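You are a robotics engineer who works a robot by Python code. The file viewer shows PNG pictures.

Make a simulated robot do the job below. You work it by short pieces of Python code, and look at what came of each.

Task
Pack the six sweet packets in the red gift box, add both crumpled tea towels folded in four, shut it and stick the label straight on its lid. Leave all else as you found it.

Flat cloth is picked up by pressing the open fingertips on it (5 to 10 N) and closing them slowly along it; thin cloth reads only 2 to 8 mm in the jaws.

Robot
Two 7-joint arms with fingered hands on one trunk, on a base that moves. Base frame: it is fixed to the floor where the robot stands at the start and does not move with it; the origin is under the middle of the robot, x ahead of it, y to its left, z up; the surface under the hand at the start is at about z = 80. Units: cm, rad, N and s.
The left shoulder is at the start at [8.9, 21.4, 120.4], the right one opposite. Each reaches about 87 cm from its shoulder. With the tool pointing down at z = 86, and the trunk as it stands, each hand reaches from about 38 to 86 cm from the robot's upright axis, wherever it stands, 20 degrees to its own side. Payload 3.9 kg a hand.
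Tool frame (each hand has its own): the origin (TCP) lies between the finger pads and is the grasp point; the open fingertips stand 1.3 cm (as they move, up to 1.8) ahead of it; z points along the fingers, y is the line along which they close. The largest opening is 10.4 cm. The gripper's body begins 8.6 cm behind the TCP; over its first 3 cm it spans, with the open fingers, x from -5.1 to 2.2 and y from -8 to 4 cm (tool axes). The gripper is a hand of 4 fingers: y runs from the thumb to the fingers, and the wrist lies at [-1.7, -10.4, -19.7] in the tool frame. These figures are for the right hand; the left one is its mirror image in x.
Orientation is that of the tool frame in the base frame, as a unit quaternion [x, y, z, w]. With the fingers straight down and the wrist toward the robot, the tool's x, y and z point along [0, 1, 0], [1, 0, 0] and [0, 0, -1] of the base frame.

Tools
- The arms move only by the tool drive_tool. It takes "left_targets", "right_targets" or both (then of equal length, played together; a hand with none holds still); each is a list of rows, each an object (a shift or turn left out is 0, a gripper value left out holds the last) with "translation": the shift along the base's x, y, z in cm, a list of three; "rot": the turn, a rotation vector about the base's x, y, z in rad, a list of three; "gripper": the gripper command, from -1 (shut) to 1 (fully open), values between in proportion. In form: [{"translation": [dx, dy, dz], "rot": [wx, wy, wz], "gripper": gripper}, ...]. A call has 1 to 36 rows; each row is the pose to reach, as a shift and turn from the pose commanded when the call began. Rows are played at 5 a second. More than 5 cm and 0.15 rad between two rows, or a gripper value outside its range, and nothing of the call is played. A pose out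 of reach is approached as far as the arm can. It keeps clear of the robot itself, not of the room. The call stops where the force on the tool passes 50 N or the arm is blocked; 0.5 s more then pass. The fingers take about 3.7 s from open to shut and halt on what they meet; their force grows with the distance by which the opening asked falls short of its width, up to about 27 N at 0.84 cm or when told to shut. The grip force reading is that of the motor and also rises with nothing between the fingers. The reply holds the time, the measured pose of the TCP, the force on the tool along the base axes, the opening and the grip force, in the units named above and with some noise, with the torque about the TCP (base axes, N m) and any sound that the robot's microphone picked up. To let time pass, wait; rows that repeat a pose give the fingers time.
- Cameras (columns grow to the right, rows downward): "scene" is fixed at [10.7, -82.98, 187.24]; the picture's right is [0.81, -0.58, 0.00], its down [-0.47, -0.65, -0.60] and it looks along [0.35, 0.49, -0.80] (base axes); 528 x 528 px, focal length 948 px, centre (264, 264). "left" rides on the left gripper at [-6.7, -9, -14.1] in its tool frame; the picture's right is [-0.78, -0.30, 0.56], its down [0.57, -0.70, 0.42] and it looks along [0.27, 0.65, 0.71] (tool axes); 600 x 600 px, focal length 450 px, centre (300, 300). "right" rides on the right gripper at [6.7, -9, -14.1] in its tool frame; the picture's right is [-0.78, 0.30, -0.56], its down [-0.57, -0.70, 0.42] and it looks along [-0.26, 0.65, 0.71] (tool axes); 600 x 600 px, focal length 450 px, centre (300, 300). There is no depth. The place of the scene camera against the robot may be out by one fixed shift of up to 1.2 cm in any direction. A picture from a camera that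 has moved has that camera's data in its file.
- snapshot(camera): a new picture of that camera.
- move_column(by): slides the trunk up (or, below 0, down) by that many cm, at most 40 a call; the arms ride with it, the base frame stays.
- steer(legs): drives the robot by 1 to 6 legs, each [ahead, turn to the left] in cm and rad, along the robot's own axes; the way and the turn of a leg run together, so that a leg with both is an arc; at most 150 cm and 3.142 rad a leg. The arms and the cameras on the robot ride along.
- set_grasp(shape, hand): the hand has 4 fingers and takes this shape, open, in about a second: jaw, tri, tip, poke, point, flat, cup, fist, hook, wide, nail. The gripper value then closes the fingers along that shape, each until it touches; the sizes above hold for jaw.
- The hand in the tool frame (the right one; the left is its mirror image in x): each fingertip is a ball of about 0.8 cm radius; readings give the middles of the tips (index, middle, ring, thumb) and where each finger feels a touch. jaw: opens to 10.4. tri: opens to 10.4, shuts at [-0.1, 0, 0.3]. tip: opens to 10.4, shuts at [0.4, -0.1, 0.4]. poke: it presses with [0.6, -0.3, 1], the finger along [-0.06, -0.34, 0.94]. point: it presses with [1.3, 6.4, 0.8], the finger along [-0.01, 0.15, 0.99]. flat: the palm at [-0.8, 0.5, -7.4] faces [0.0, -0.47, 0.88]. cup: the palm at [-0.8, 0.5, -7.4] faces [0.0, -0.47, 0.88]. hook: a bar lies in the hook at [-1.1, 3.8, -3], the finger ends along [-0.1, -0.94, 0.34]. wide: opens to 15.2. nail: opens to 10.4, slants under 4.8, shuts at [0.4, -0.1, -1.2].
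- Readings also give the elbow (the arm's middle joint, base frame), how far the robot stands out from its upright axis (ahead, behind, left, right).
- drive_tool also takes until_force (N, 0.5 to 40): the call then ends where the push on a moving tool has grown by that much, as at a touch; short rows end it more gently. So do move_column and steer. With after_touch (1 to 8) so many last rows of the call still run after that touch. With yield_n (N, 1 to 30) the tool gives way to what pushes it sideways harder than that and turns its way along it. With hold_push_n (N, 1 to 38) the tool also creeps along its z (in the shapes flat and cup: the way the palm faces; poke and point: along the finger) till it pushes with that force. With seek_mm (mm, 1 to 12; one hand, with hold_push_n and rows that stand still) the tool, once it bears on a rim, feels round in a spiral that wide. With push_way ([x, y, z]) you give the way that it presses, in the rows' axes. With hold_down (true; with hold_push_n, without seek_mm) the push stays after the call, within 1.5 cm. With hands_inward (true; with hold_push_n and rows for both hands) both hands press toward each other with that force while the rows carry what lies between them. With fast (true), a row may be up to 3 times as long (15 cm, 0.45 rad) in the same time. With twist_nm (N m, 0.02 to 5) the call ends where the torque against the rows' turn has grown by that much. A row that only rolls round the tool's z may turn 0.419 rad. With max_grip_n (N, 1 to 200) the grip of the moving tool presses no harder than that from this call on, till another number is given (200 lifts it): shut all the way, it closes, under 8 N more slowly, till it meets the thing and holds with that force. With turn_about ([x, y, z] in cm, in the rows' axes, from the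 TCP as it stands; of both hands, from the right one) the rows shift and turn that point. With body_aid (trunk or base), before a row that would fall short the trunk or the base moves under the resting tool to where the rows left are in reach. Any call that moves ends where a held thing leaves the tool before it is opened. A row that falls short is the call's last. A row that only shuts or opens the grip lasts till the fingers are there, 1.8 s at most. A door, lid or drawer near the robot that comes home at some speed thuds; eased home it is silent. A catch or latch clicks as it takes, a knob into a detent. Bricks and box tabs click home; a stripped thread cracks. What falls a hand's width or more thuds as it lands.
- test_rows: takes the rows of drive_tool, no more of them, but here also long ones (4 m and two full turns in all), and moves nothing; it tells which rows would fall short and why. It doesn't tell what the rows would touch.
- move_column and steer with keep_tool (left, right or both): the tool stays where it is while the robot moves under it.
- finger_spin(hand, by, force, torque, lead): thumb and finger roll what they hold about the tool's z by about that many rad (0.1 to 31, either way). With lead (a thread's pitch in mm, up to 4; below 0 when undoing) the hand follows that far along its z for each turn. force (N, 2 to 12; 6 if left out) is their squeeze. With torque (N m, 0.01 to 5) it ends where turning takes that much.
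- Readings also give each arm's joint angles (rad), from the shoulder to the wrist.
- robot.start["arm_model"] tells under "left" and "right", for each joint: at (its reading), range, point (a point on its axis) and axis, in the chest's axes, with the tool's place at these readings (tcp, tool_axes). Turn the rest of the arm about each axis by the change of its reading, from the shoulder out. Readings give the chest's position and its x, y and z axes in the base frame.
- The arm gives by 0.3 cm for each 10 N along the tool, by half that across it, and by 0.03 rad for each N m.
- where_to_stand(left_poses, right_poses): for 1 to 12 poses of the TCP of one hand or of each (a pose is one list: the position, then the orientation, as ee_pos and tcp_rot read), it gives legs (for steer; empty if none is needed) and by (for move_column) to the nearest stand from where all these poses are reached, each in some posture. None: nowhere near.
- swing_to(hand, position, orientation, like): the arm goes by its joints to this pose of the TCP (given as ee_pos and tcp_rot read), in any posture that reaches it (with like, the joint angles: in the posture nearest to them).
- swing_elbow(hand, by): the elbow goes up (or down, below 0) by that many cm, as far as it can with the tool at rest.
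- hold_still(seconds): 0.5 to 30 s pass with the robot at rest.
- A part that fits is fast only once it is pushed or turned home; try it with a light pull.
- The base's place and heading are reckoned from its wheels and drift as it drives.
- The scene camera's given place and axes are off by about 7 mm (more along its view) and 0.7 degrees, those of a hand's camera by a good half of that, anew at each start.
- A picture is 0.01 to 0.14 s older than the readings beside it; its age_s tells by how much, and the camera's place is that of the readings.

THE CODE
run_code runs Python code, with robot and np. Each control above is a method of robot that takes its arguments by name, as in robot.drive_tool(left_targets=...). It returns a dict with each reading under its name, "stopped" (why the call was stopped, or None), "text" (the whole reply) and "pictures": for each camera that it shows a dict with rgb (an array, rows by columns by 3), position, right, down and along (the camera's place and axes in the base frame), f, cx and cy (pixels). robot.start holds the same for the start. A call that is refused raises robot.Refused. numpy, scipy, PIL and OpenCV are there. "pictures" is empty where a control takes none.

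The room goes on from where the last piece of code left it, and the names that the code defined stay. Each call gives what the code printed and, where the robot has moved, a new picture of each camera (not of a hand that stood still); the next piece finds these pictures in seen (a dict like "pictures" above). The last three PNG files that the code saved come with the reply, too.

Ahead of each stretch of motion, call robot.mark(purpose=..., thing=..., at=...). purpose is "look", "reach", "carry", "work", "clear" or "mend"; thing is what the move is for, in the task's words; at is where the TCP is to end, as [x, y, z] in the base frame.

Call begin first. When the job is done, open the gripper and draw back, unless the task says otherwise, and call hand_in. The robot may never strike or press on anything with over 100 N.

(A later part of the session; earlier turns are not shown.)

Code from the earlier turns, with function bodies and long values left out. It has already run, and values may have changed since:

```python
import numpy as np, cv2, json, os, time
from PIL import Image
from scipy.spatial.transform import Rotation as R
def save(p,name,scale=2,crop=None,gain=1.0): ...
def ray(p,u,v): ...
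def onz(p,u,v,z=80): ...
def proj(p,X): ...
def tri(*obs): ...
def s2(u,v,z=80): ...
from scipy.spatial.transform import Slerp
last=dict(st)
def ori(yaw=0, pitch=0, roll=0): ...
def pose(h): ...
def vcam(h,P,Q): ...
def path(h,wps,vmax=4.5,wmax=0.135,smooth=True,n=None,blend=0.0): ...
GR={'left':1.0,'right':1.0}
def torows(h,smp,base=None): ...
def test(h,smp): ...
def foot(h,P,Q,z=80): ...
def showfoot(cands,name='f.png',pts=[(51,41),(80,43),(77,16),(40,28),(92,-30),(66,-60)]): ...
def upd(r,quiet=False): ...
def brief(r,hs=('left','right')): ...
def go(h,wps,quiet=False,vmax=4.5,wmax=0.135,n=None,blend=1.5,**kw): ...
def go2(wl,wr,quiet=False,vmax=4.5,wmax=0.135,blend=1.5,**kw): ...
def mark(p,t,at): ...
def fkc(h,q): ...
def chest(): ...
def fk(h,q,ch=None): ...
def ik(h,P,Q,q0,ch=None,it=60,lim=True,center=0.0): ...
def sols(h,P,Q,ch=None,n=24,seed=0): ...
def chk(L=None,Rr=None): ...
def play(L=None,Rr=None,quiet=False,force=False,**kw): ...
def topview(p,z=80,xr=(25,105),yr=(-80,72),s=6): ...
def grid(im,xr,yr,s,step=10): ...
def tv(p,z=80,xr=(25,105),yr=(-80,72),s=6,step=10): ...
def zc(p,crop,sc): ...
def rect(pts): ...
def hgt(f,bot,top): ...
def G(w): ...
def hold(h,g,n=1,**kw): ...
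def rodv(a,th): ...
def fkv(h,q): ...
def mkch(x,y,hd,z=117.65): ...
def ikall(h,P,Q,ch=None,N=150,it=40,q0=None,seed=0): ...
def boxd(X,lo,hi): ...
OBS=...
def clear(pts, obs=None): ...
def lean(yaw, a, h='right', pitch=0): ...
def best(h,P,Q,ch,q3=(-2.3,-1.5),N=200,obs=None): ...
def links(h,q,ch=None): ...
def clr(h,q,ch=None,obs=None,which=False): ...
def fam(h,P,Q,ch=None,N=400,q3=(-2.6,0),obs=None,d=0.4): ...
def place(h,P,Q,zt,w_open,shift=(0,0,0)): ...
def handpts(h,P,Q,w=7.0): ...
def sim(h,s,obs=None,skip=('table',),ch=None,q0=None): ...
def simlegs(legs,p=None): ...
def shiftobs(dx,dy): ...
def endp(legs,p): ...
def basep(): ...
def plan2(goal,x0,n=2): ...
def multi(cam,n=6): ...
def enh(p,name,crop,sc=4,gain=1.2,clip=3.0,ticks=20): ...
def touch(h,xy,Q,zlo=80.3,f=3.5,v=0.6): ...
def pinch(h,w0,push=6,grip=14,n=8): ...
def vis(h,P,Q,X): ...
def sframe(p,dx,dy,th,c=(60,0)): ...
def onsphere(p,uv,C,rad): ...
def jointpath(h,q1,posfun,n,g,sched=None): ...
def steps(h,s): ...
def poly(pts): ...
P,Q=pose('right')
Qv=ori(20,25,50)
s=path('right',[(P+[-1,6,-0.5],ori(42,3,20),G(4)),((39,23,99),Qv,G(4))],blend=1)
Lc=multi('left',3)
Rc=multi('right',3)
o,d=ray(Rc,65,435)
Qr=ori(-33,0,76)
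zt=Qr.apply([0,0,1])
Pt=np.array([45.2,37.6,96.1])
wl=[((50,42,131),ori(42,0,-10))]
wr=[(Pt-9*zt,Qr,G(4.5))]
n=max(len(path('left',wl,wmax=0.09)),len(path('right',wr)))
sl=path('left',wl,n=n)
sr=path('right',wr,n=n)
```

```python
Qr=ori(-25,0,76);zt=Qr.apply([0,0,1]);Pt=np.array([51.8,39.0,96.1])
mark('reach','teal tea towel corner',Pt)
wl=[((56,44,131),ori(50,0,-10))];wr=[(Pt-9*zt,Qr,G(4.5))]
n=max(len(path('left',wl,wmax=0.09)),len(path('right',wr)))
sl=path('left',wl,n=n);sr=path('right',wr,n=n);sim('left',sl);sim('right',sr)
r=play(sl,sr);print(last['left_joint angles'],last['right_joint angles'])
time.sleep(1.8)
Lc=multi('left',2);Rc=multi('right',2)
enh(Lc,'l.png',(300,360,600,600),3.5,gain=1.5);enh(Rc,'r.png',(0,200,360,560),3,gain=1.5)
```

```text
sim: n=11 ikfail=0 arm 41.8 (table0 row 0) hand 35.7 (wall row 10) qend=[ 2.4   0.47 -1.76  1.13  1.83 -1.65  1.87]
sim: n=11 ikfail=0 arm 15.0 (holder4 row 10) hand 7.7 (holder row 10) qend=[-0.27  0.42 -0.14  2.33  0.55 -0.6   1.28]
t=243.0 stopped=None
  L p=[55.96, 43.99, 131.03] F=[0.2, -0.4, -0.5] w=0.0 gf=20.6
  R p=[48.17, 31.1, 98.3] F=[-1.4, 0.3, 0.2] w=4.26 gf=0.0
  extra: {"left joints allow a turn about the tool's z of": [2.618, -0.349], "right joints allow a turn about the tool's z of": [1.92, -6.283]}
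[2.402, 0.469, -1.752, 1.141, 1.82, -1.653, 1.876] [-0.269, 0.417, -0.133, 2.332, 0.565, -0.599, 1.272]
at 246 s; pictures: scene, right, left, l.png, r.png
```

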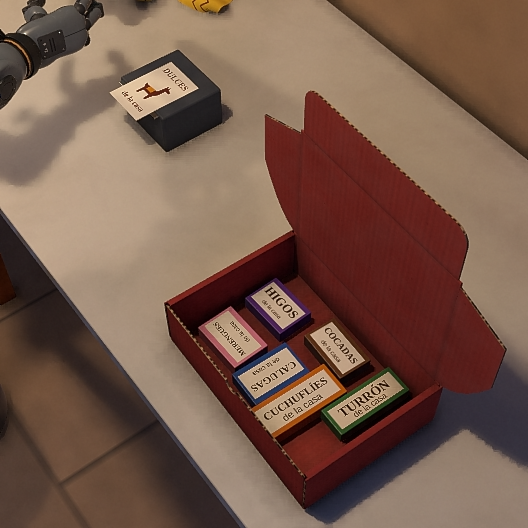

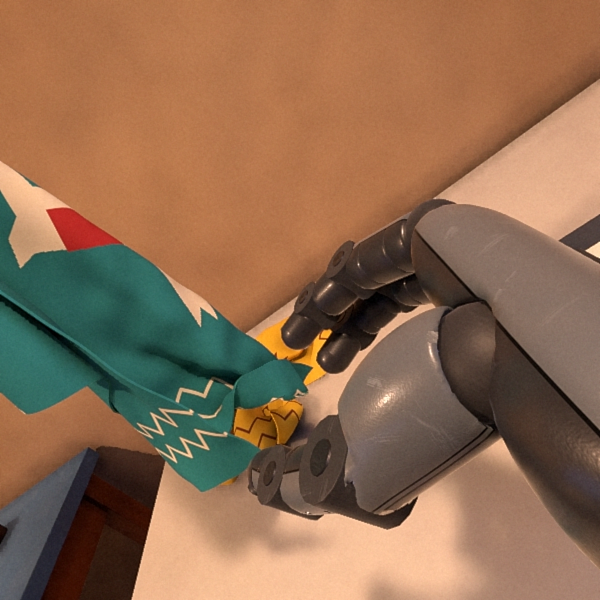

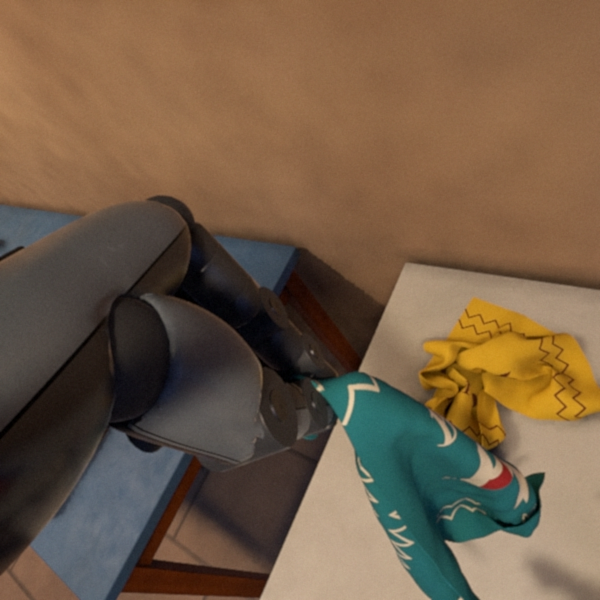

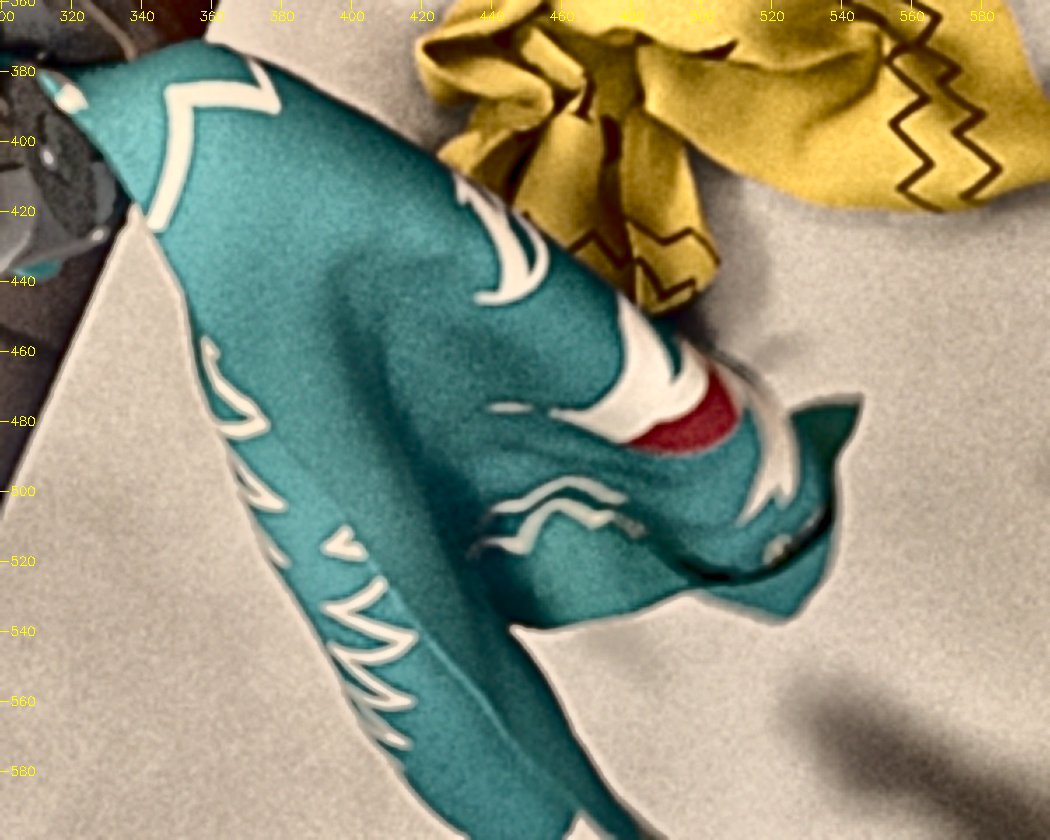

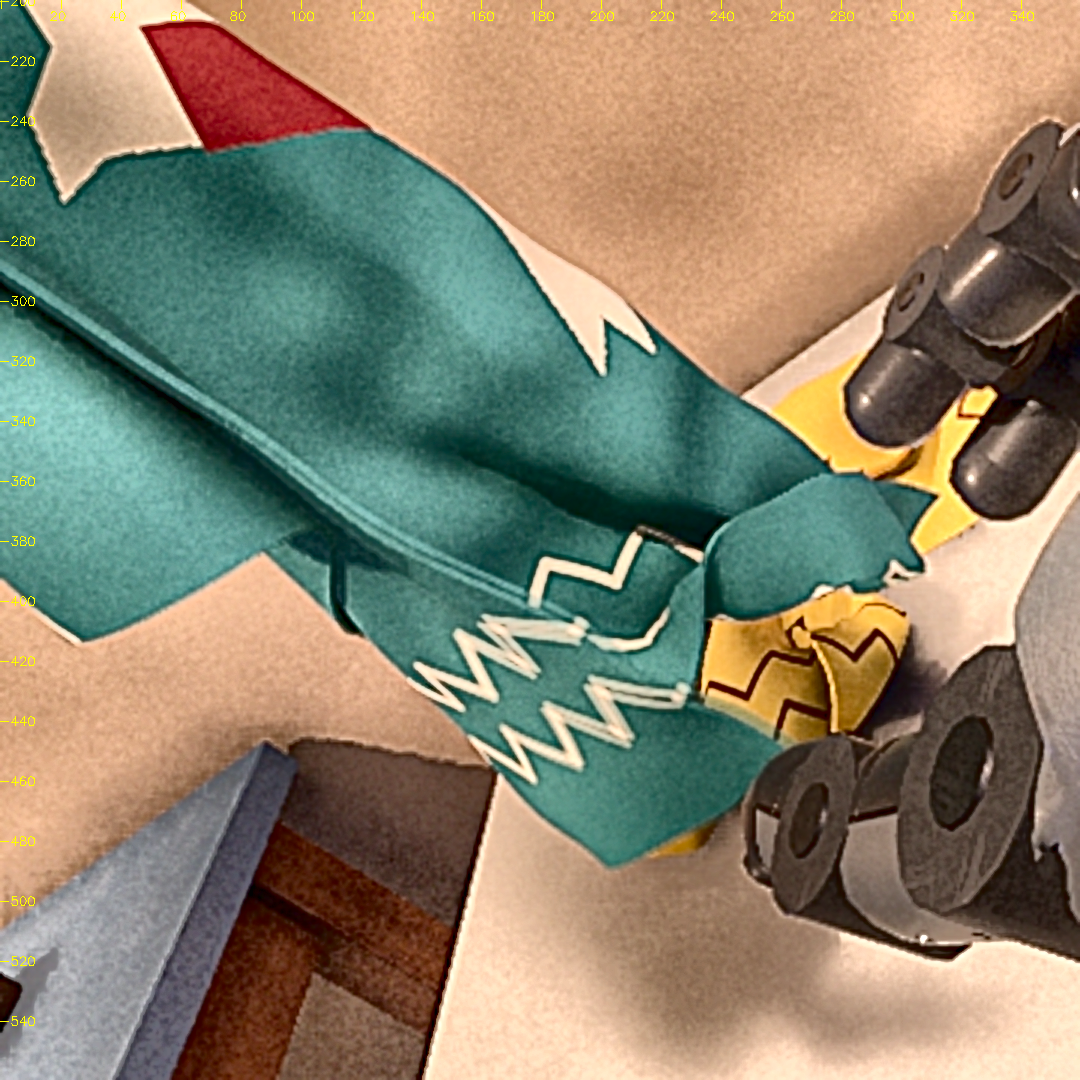

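```python
def movecam(p,P0,P1,dyaw):
    Rz=R.from_euler('z',dyaw,degrees=True);q=dict(p)
    q['position']=Rz.apply(np.array(p['position'])-P0)+P1
    for k in ('right','down','along'): q[k]=Rz.apply(p[k])
    return q
Rprev=vcam('right',(38.98,22.99,98.93),Qv)
Rm=movecam(Rprev,np.array([45.95,49.85,124.05]),pose('left')[0],50)
P,Q=pose('right')
for nm,a,b in [('B',(65,435),(268,448)),('out end',(58,407),(229,430)),('in end',(55,383),(194,409)),('o1',(69,388),(196,427)),('o2',(80,400),(209,447)),('o3',(91,381),(181,436)),('o4',(101,392),(192,455)),('o5',(111,374),(166,441)),('hem',(140,400),(203,488))]:
    X,e=tri((Rm,*a),(Rc,*b));print(nm,X,e,Q.inv().apply(X-P))
```

```text
B [50.97 36.52 93.98] [0.01, 0.01] [-2.72  0.28  6.96]
out end [50.78 36.99 96.4 ] [0.02, 0.02] [-0.28 -0.09  6.71]
in end [50.89 37.36 98.46] [0.06, 0.06] [ 1.8  -0.15  6.59]
o1 [51.19 38.44 97.32] [0.04, 0.04] [ 0.97 -0.33  7.93]
o2 [51.36 39.16 95.69] [0.03, 0.03] [-0.44 -0.46  9.03]
o3 [52.05 40.34 96.81] [0.0, 0.0] [ 0.98 -0.33 10.08]
o4 [52.21 41.14 95.21] [0.01, 0.01] [-0.38 -0.52 11.24]
o5 [52.98 42.18 96.45] [0.02, 0.02] [ 1.12 -0.25 12.16]
hem [53.76 44.59 91.67] [0.37, 0.37] [-2.9  -0.55 15.76]
at 246 s; pictures: none, as the robot has not moved
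```

```python
Pg=P+Q.apply([-0.5,0.1,8.5])
s=path('right',[(Pg,Q,G(3.6))],vmax=2.2)+[(Pg,Q,-1.0)]*2
r=play(Rr=s,max_grip_n=20)
if last['right_gripper_force']<12: r=hold('right',-1,1)
print(last['right_fingertips'],last['right_joint angles'])
Rd=robot.snapshot(camera='right')['pictures']['right']
enh(Rd,'r.png',(100,240,420,540),3,gain=1.5)
```

```text
t=249.7 stopped=None
  R p=[51.62, 38.46, 95.79] F=[-1.5, 0.4, 0.2] w=0.0 gf=20.4
  extra: {'left_mean force': [0.17, -0.37, -0.48], 'right_mean force': [-1.36, 0.23, 0.05], "right joints allow a turn about the tool's z of": [1.396, -5.934]}
[[0.74, 0.41, 0.35], [-1.13, 0.26, 0.41], [-3.02, -0.64, -5.6], [0.01, -0.83, 0.45]] [-0.133, 0.197, -0.286, 2.155, 0.328, -0.602, 1.271]
at 250 s; pictures: scene, right, r.png
```

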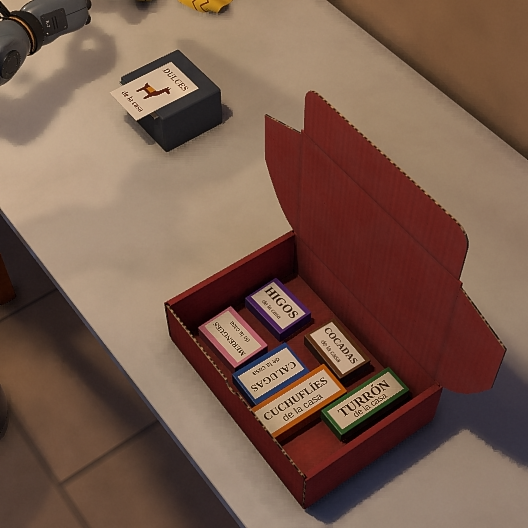

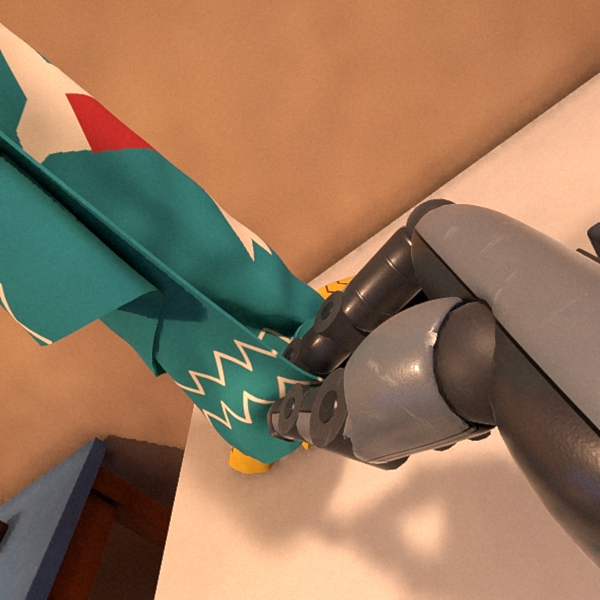

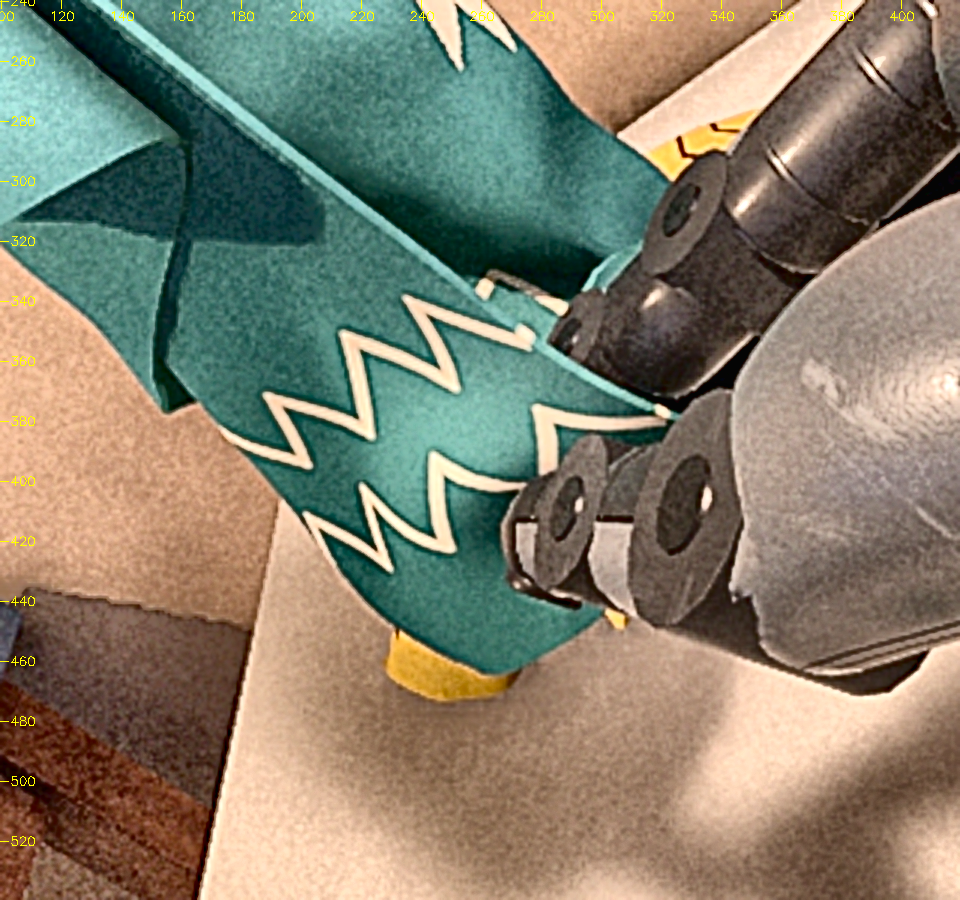

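```python
mark('work','teal tea towel',(44,42,114))
def spread(cL,cR,QL,QR,d,n,via=0):
    PL,QL0=pose('left');PR,QR0=pose('right')
    c0=(PL+PR)/2;u0=(PL-PR);d0=np.linalg.norm(u0);u0/=d0
    c1=(np.array(cL)+np.array(cR))/2;u1=np.array(cL,float)-np.array(cR);d1=np.linalg.norm(u1);u1/=d1
    rv=np.cross(u0,u1);rv=rv/np.linalg.norm(rv)*np.arccos(u0@u1)
    w=np.ones(n);w[0]=0.5;w[-1]=0.5;ts=np.cumsum(w)/w.sum();sl=[];sr=[]
    for t in ts:
        u=R.from_rotvec(rv*t).apply(u0);c=c0+(c1-c0)*t;dd=d0+(d1-d0)*t-d*np.sin(np.pi*t)**0.7 if t<1 else d1
        sl.append((c+u*dd/2,Slerp([0,1],R.concatenate([QL0,QL]))([t])[0],-1.0));sr.append((c-u*dd/2,Slerp([0,1],R.concatenate([QR0,QR]))([t])[0],-1.0))
    return sl,sr
QL=ori(3);QR=ori(3)
sl,sr=spread((44.2,59.8,114),(46,25,114),QL,QR,2.5,14)
print(steps('left',sl),steps('right',sr));sim('left',sl);sim('right',sr);ok,t=chk(sl,sr);print(t)
if ok:
    r=play(sl,sr);print(last['left_joint angles'],last['right_joint angles'])
```

```text
(np.float64(2.1802055841738253), 0.06408601746923413) (np.float64(1.93300836516645), 0.1074906169552057)
sim: n=14 ikfail=0 arm 41.7 (table0 row 13) hand 36.1 (wall row 0) qend=[ 2.29  1.42 -1.9   2.36  1.46 -1.13  1.42]
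sim: n=14 ikfail=0 arm 11.6 (table1 row 0) hand 8.0 (holder row 0) qend=[ 0.68  1.14 -0.15  2.33  1.12 -1.81  0.93]
every row is in reach
left fingertips at the last pose, as now bent (base frame): [[44.6, 59.1, 113.6], [43.7, 60.9, 113.8], [43.5, 62.8, 120.4], [43.5, 59.7, 113.7]]
right fingertips at the last pose, as now bent (base frame): [[46.3, 25.7, 113.5], [46.3, 23.9, 113.5], [45.4, 21.9, 120.0], [45.2, 25.0, 113.5]]
t=254.5 stopped=None
  L p=[44.12, 59.75, 114.01] F=[0.4, -0.4, -0.2] w=0.0 gf=20.4
  R p=[45.95, 24.96, 113.95] F=[-0.5, 0.4, 0.1] w=0.0 gf=20.1
  extra: {"left joints allow a turn about the tool's z of": [4.014, -2.269], "right joints allow a turn about the tool's z of": [2.443, -3.665]}
[2.29, 1.417, -1.904, 2.361, 1.464, -1.131, 1.421] [0.682, 1.176, -0.162, 2.334, 1.136, -1.778, 0.944]
at 255 s; pictures: scene, right, left
```

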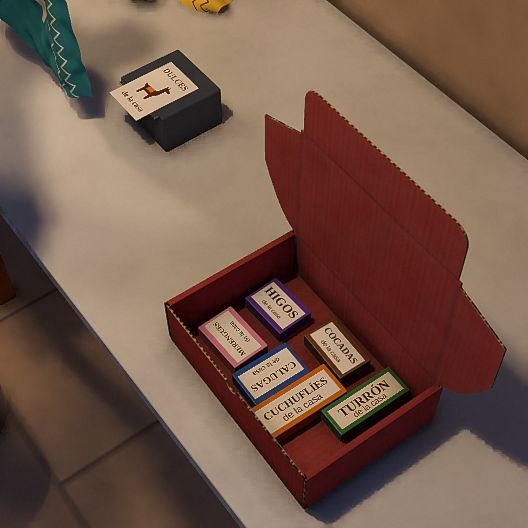

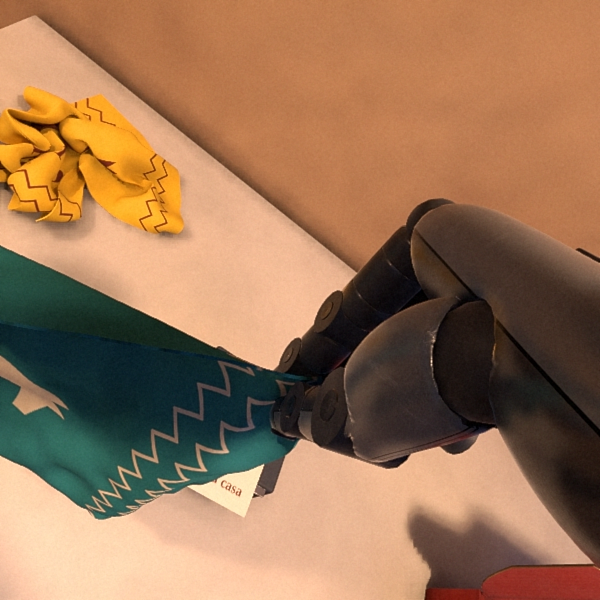

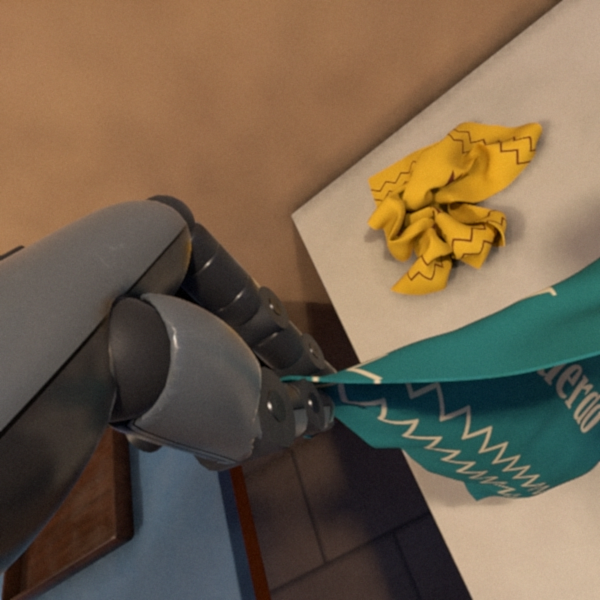

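```python
S=multi('scene',4);PLc=multi('left',3);PRc=multi('right',3)
save(S,'s.png',2)
a=np.hstack([PLc['rgb'],PRc['rgb']]);save(a,'lr.png',1.4,gain=1.2)
S2=sframe(S,-4.1,1.4,0.8)
Image.fromarray(np.asarray(tv(S2,80,(20,100),(-60,72),7))).save('t.png')
print(pose('left')[0],pose('right')[0],basep(),last['chest position'],last['trunk travel left (down, up)'])
print(OBS)
```

```text
[ 44.12  59.75 114.01] [ 45.95  24.96 113.95] (np.float64(-6.04), np.float64(45.47), np.float64(0.05222564845653678)) [-6.04, 45.47, 118.02] [-63.3, 30.7]
{'lid': ((56, -50, 80), (57.5, -18.5, 115)), 'flaps': ((56, -56, 88), (57.5, -12, 106)), 'wall': ((95.5, -200, 0), (120, 200, 300)), 'table': ((24, -74, 70), (98, 67, 80)), 'box': ((35.5, -49.5, 80), (57.5, -18.5, 87.9)), 'holder': ((49, 9.5, 80), (64.8, 23.2, 87))}
at 257 s; pictures: s.png, lr.png, t.png
```

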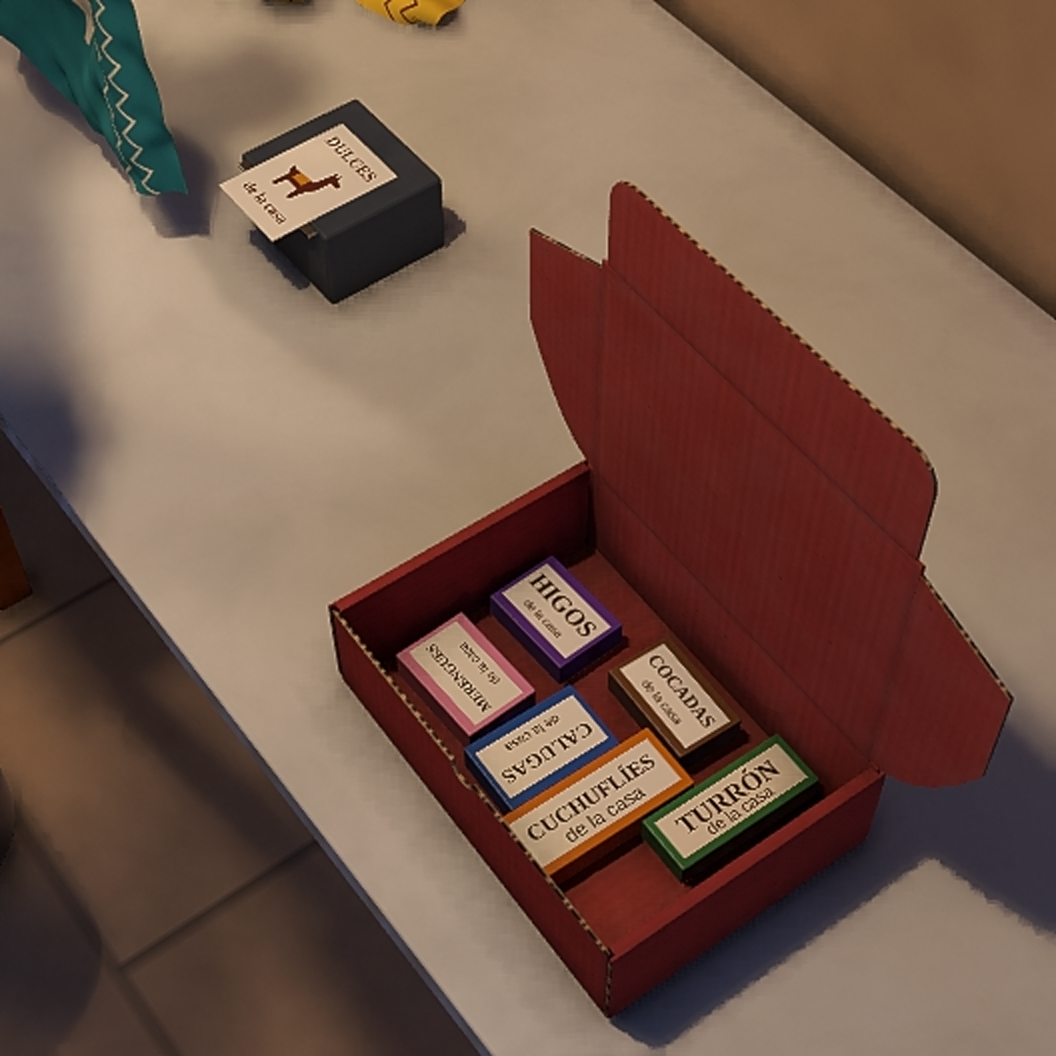

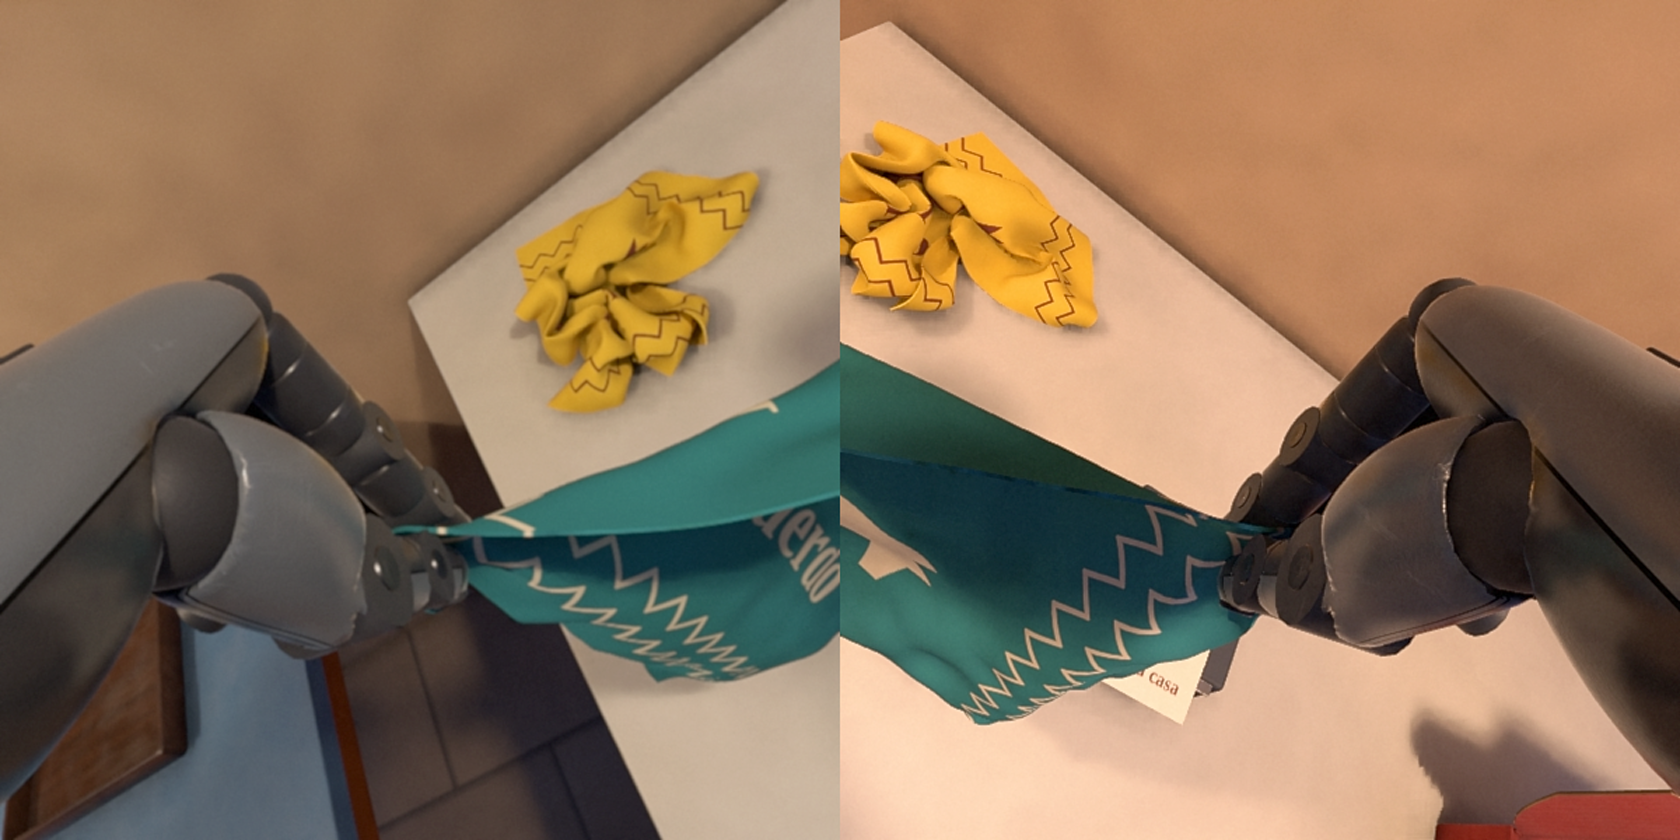

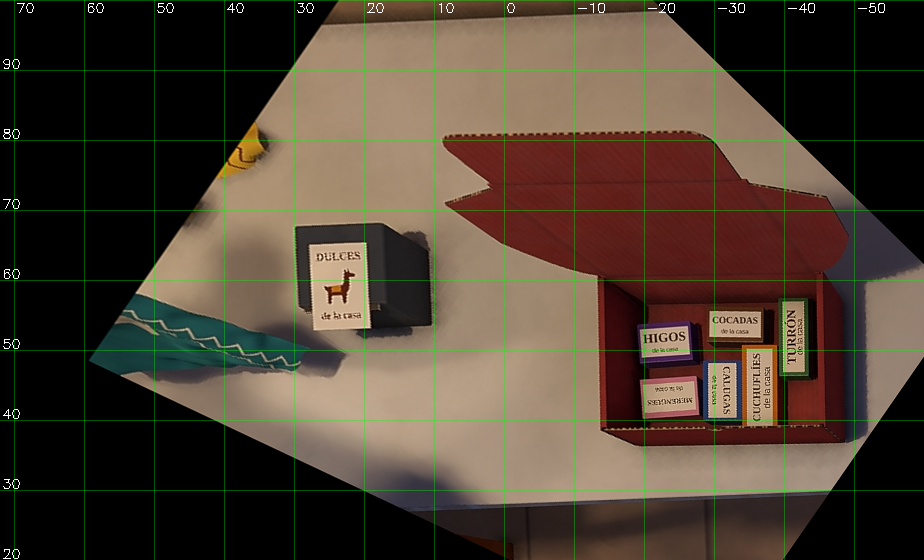

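```python
for uv in [(410,300),(498,510),(570,645),(660,838)]:
    print(onz(PLc,uv[0]/1.4,uv[1]/1.4,79.6).round(1))
a=np.asarray(tv(PLc,79.6,(20,100),(10,80),9));b=np.asarray(tv(PRc,79.6,(20,100),(-5,65),9))
Image.fromarray(np.hstack([a,b])).save('t.png')
print(last['left_fingertips'],last['right_fingertips'])
print(last['left_contact_force'],last['right_contact_force'])
```

```text
[95.1 68.8 79.6]
[63.7 68.4 79.6]
[50.3 67.1 79.6]
[37.3 66.6 79.6]
[[-0.63, 0.35, 0.3], [1.01, -0.24, 0.18], [2.99, -0.57, -6.42], [0.03, -0.61, 0.25]] [[0.68, 0.27, 0.39], [-1.06, 0.19, 0.41], [-2.98, -0.54, -6.41], [-0.09, -0.66, 0.46]]
[0.4, -0.4, -0.2] [-0.5, 0.4, 0.1]
at 257 s; pictures: t.png
```

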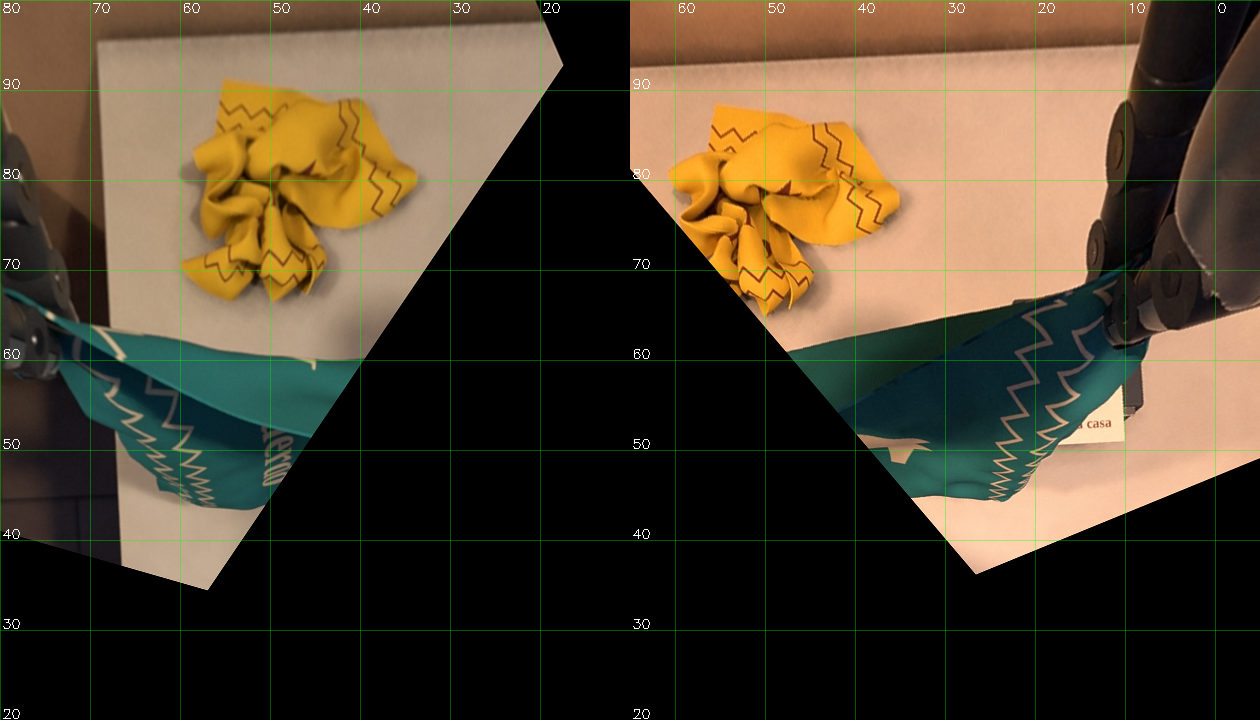

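```python
def duo(wps,vmax=3.0,blend=1.5,g=-1.0):
    # wps: (centre, spacing, line yaw, pitch[, grip])
    wl=[];wr=[]
    for w in wps:
        c,d,yw,pt=w[:4];gg=w[4] if len(w)>4 else g
        u=np.array([-np.sin(np.radians(yw)),np.cos(np.radians(yw)),0]);c=np.array(c,float)
        wl.append((c+u*d/2,ori(yw,pt),gg));wr.append((c-u*d/2,ori(yw,pt),gg))
    # common timing
    P0={h:pose(h) for h in('left','right')}
    W={'left':[(P0['left'][0],P0['left'][1],GR['left'])]+wl,'right':[(P0['right'][0],P0['right'][1],GR['right'])]+wr}
    L=[max(max(np.linalg.norm(W[h][i+1][0]-W[h][i][0])/vmax,(W[h][i+1][1]*W[h][i][1].inv()).magnitude()/0.12,1e-3) for h in W) for i in range(len(wps))]
    c=np.r_[0,np.cumsum(L)];T=c[-1];n=int(np.ceil(T+1))
    w=np.ones(n)
    if n>2: w[0]=0.5;w[-1]=0.45
    s=np.clip(np.cumsum(w)/w.sum()*T,0,T);out={}
    for h in W:
        Pa=np.array([x[0] for x in W[h]]);sl=Slerp(c,R.concatenate([x[1] for x in W[h]]));Gs=[x[2] for x in W[h]]
        pf=lambda x:np.array([np.interp(x,c,Pa[:,k]) for k in range(3)])
        o=[]
        for x in s:
            b=min(blend,x,T-x)
            p=np.mean([pf(x+d) for d in np.linspace(-b,b,9)],0) if b>0 else pf(x)
            o.append((p,sl([x])[0],float(np.interp(x,c,Gs))))
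        out[h]=o
    return out['left'],out['right']
for j in robot.start['arm_model']['right']['joints'] if 'joints' in robot.start['arm_model']['right'] else []: print(j['range'])
for pt in (0,-8,-15):
    sl,sr=duo([((34,44.7,113),35.5,3,pt),((34.5,45,110.5),35.5,3,pt),((39,45,107),35.5,3,pt),((49,45,100),35.5,3,pt),((59.5,45,93),35.5,3,pt)],vmax=2.5,blend=1.0)
    print(pt,len(sl),chk(sl,sr))
    sim('left',sl);sim('right',sr)
```

```text
0 19 (False, 'left hand would fall short: row 4, 5, 6, 7, 8, 9 (row 4: joint 4, 6 at its end (1 is at the shoulder); short by 2.6 cm and 0.0 rad; another posture of the arm reaches the last pose; with body_aid the robot looks for a place from which the rows are in reach)\nright hand would fall short: row 3, 4, 5, 6, 7, 8, 9 (row 3: joint 4 at its end (1 is at the shoulder); short by 0.6 cm and 0.0 rad; another posture of the arm reaches the last pose; with body_aid the robot looks for a place from which the rows are in reach)\nleft fingertips at the last pose, as now bent (base frame): [[59.0, 62.1, 92.6], [58.4, 63.9, 92.8], [57.9, 65.7, 99.4], [58.0, 62.8, 92.7]]\nright fingertips at the last pose, as now bent (base frame): [[60.7, 28.0, 92.6], [60.6, 26.2, 92.6], [60.1, 24.3, 99.4], [59.8, 27.2, 92.6]]')
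sim: n=19 ikfail=8 arm 24.1 (table4 row 18) hand 32.5 (wall row 18) qend=[ 1.8   1.02 -2.09  1.84  0.96 -0.71  1.59]
sim: n=19 ikfail=8 arm 17.2 (holder4 row 18) hand 5.6 (holder row 18) qend=[ 0.68  0.89 -0.67  1.8   0.66 -1.28  0.83]
-8 19 (False, 'left hand would fall short: row 4, 5, 6, 7, 8 (row 4: joint 1, 4 at its end (1 is at the shoulder); short by 1.5 cm and 0.017 rad; another posture of the arm reaches the last pose; with body_aid the robot looks for a place from which the rows are in reach)\nright hand would fall short: row 4, 5, 6, 7, 8 (row 4: joint 4, 6 at its end (1 is at the shoulder); short by 1.1 cm and 0.017 rad; another posture of the arm reaches the last pose; with body_aid the robot looks for a place from which the rows are in reach)\nleft fingertips at the last pose, as now bent (base frame): [[59.0, 62.1, 92.5], [58.3, 63.9, 92.8], [58.8, 65.8, 99.4], [58.0, 62.8, 92.8]]\nright fingertips at the last pose, as now bent (base frame): [[60.7, 28.0, 92.6], [60.6, 26.2, 92.6], [61.0, 24.3, 99.4], [59.7, 27.2, 92.7]]')
sim: n=19 ikfail=7 arm 24.9 (table4 row 18) hand 31.3 (wall row 18) qend=[ 1.81  0.96 -2.05  1.74  1.3  -0.75  1.33]
sim: n=19 ikfail=5 arm 18.0 (holder4 row 18) hand 5.5 (holder row 18) qend=[ 0.77  0.86 -0.68  1.7   0.8  -1.38  0.76]
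-15 19 (True, 'every row is in reach\nleft fingertips at the last pose, as now bent (base frame): [[58.9, 62.1, 92.5], [58.3, 63.9, 92.8], [59.6, 65.8, 99.3], [58.0, 62.8, 92.8]]\nright fingertips at the last pose, as now bent (base frame): [[60.6, 28.0, 92.5], [60.5, 26.2, 92.6], [61.8, 24.4, 99.3], [59.7, 27.2, 92.8]]')
sim: n=19 ikfail=4 arm 25.4 (table4 row 18) hand 30.0 (wall row 18) qend=[ 1.8   0.91 -2.    1.63  1.55 -0.82  1.11]
sim: n=19 ikfail=1 arm 18.5 (holder4 row 18) hand 5.4 (holder row 18) qend=[ 0.87  0.84 -0.72  1.59  0.93 -1.46  0.72]
at 257 s; pictures: scene
```

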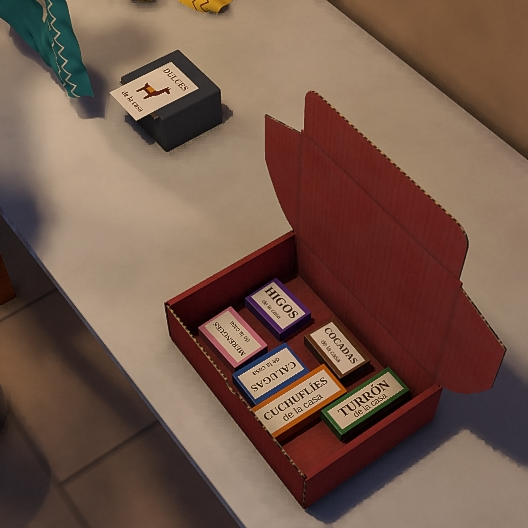

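```python
sl,sr=duo([((36,44.7,113),35.5,3,-15),((36,45,110.5),35.5,3,-15),((40,45,107),35.5,3,-15),((49.5,45,100),35.5,3,-15),((60,45,93),35.5,3,-15)],vmax=2.2,blend=1.0)
mark('work','teal tea towel: lay its lower half on the table',sr[-1][0])
r=play(sl,sr)
PLc=multi('left',3);PRc=multi('right',3);S=multi('scene',3)
a=np.asarray(tv(PLc,79.7,(25,75),(20,72),12,5));b=np.asarray(tv(PRc,79.7,(25,75),(15,67),12,5))
Image.fromarray(np.hstack([a,b])).save('t.png')
```

```text
t=261.1 stopped=None
  L p=[59.11, 62.82, 92.94] F=[0.5, -0.2, -0.3] w=0.0 gf=20.1
  R p=[61.01, 27.4, 92.89] F=[-0.5, 0.3, 0.3] w=0.0 gf=19.7
  extra: {"left joints allow a turn about the tool's z of": [1.396, -1.571], "right joints allow a turn about the tool's z of": [1.745, -1.396]}
at 261 s; pictures: scene, right, left, t.png
```

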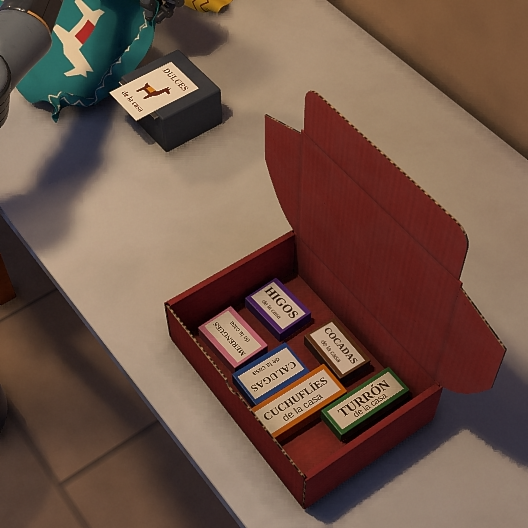

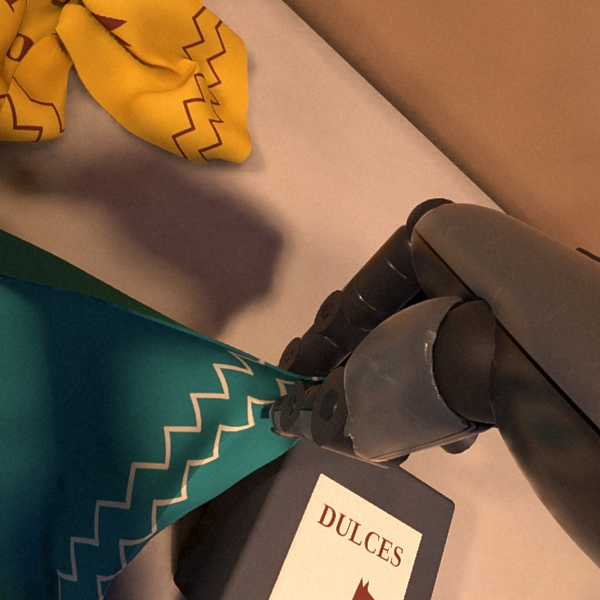

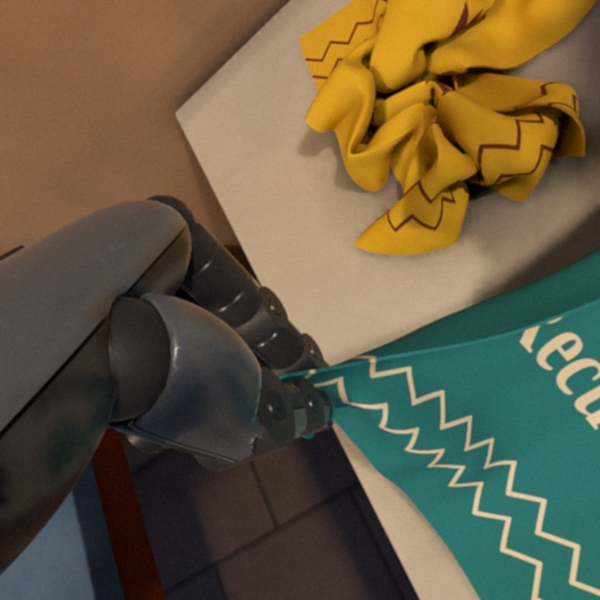

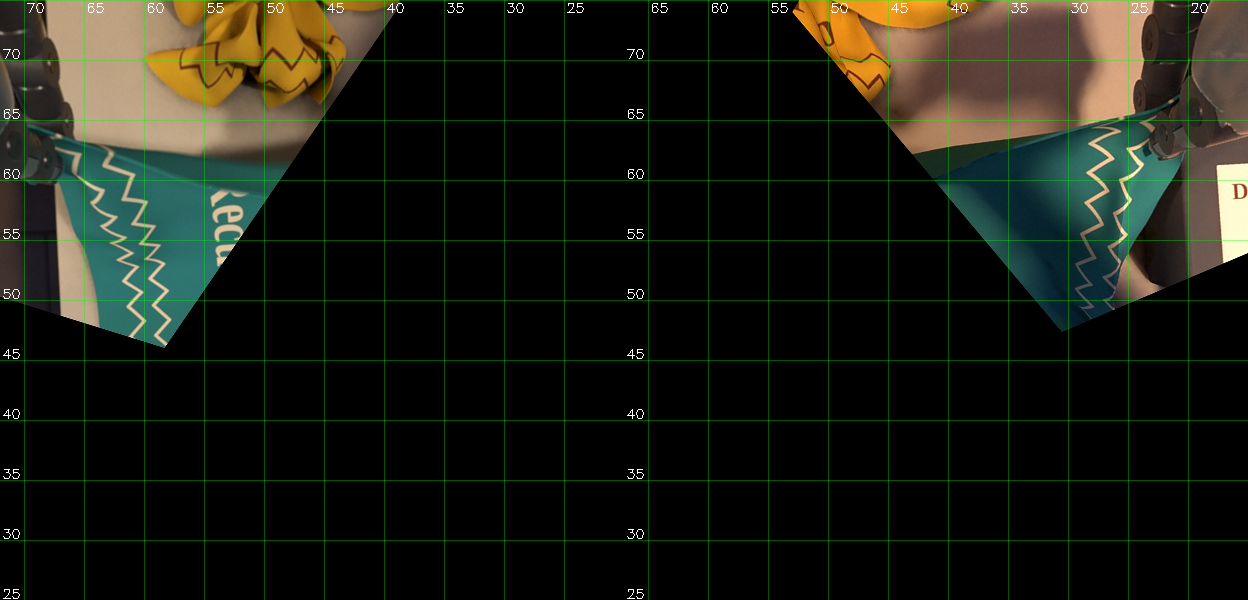

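```python
S=multi('scene',10)
enh(S,'s.png',(0,0,200,160),sc=6,gain=1.3,clip=2)
S2=sframe(S,-4.1,1.4,0.8)
Image.fromarray(np.asarray(tv(S2,80,(25,70),(5,60),18,5))).save('t.png')
```

```text
at 261 s; pictures: s.png, t.png
```

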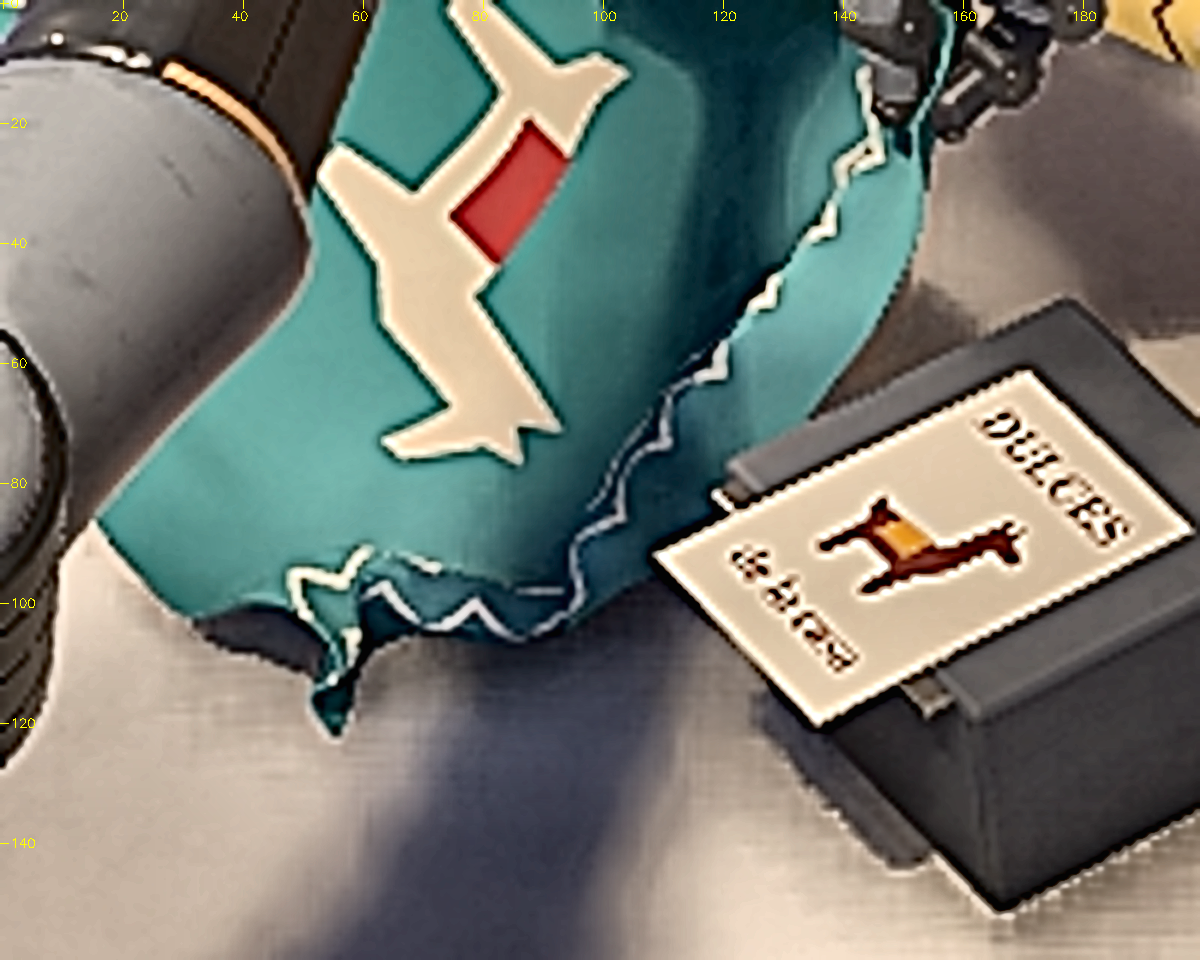

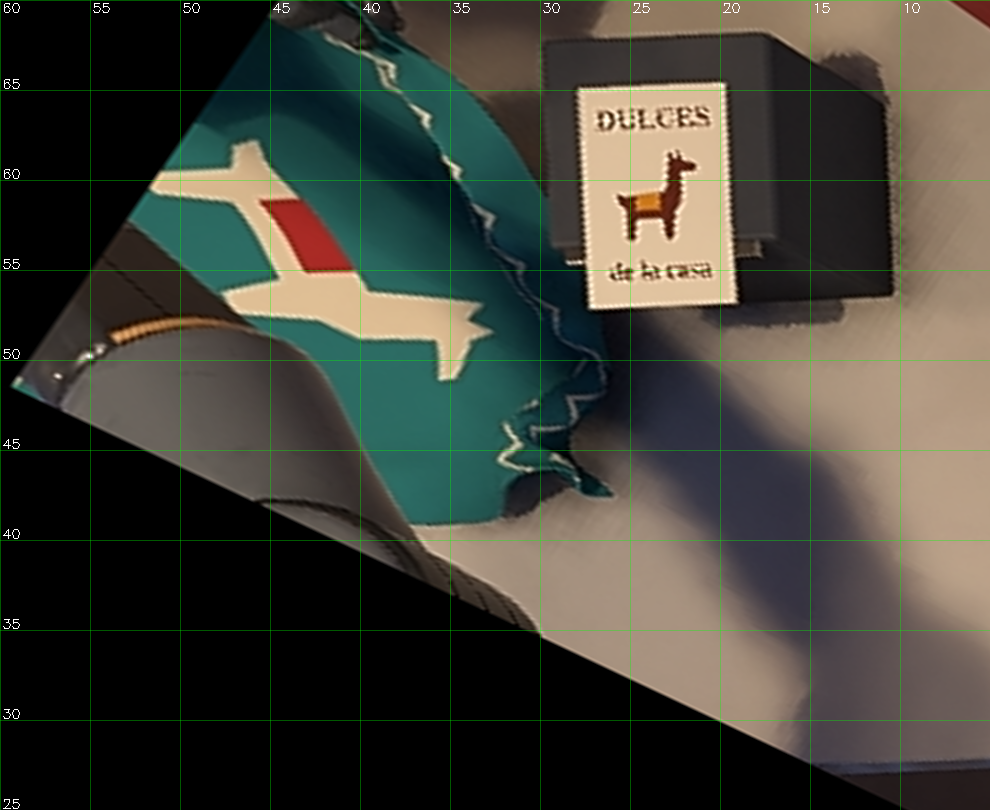

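```python
sl,sr=duo([((66,45.8,93.5),35.5,3,-15)],vmax=2.0)
mark('work','teal tea towel: draw it flat',sr[-1][0])
r=play(sl,sr)
S=multi('scene',8)
enh(S,'s.png',(0,0,200,160),sc=5,gain=1.3,clip=2)
```

```text
t=262.8 stopped=None
  L p=[65.09, 63.56, 93.53] F=[0.3, -0.2, 0.0] w=0.0 gf=19.7
  R p=[66.97, 28.06, 93.61] F=[-0.5, 0.3, 0.3] w=0.0 gf=20.1
  extra: {"left joints allow a turn about the tool's z of": [0.873, -1.047], "right joints allow a turn about the tool's z of": [1.222, -0.873]}
at 263 s; pictures: scene, right, left, s.png
```

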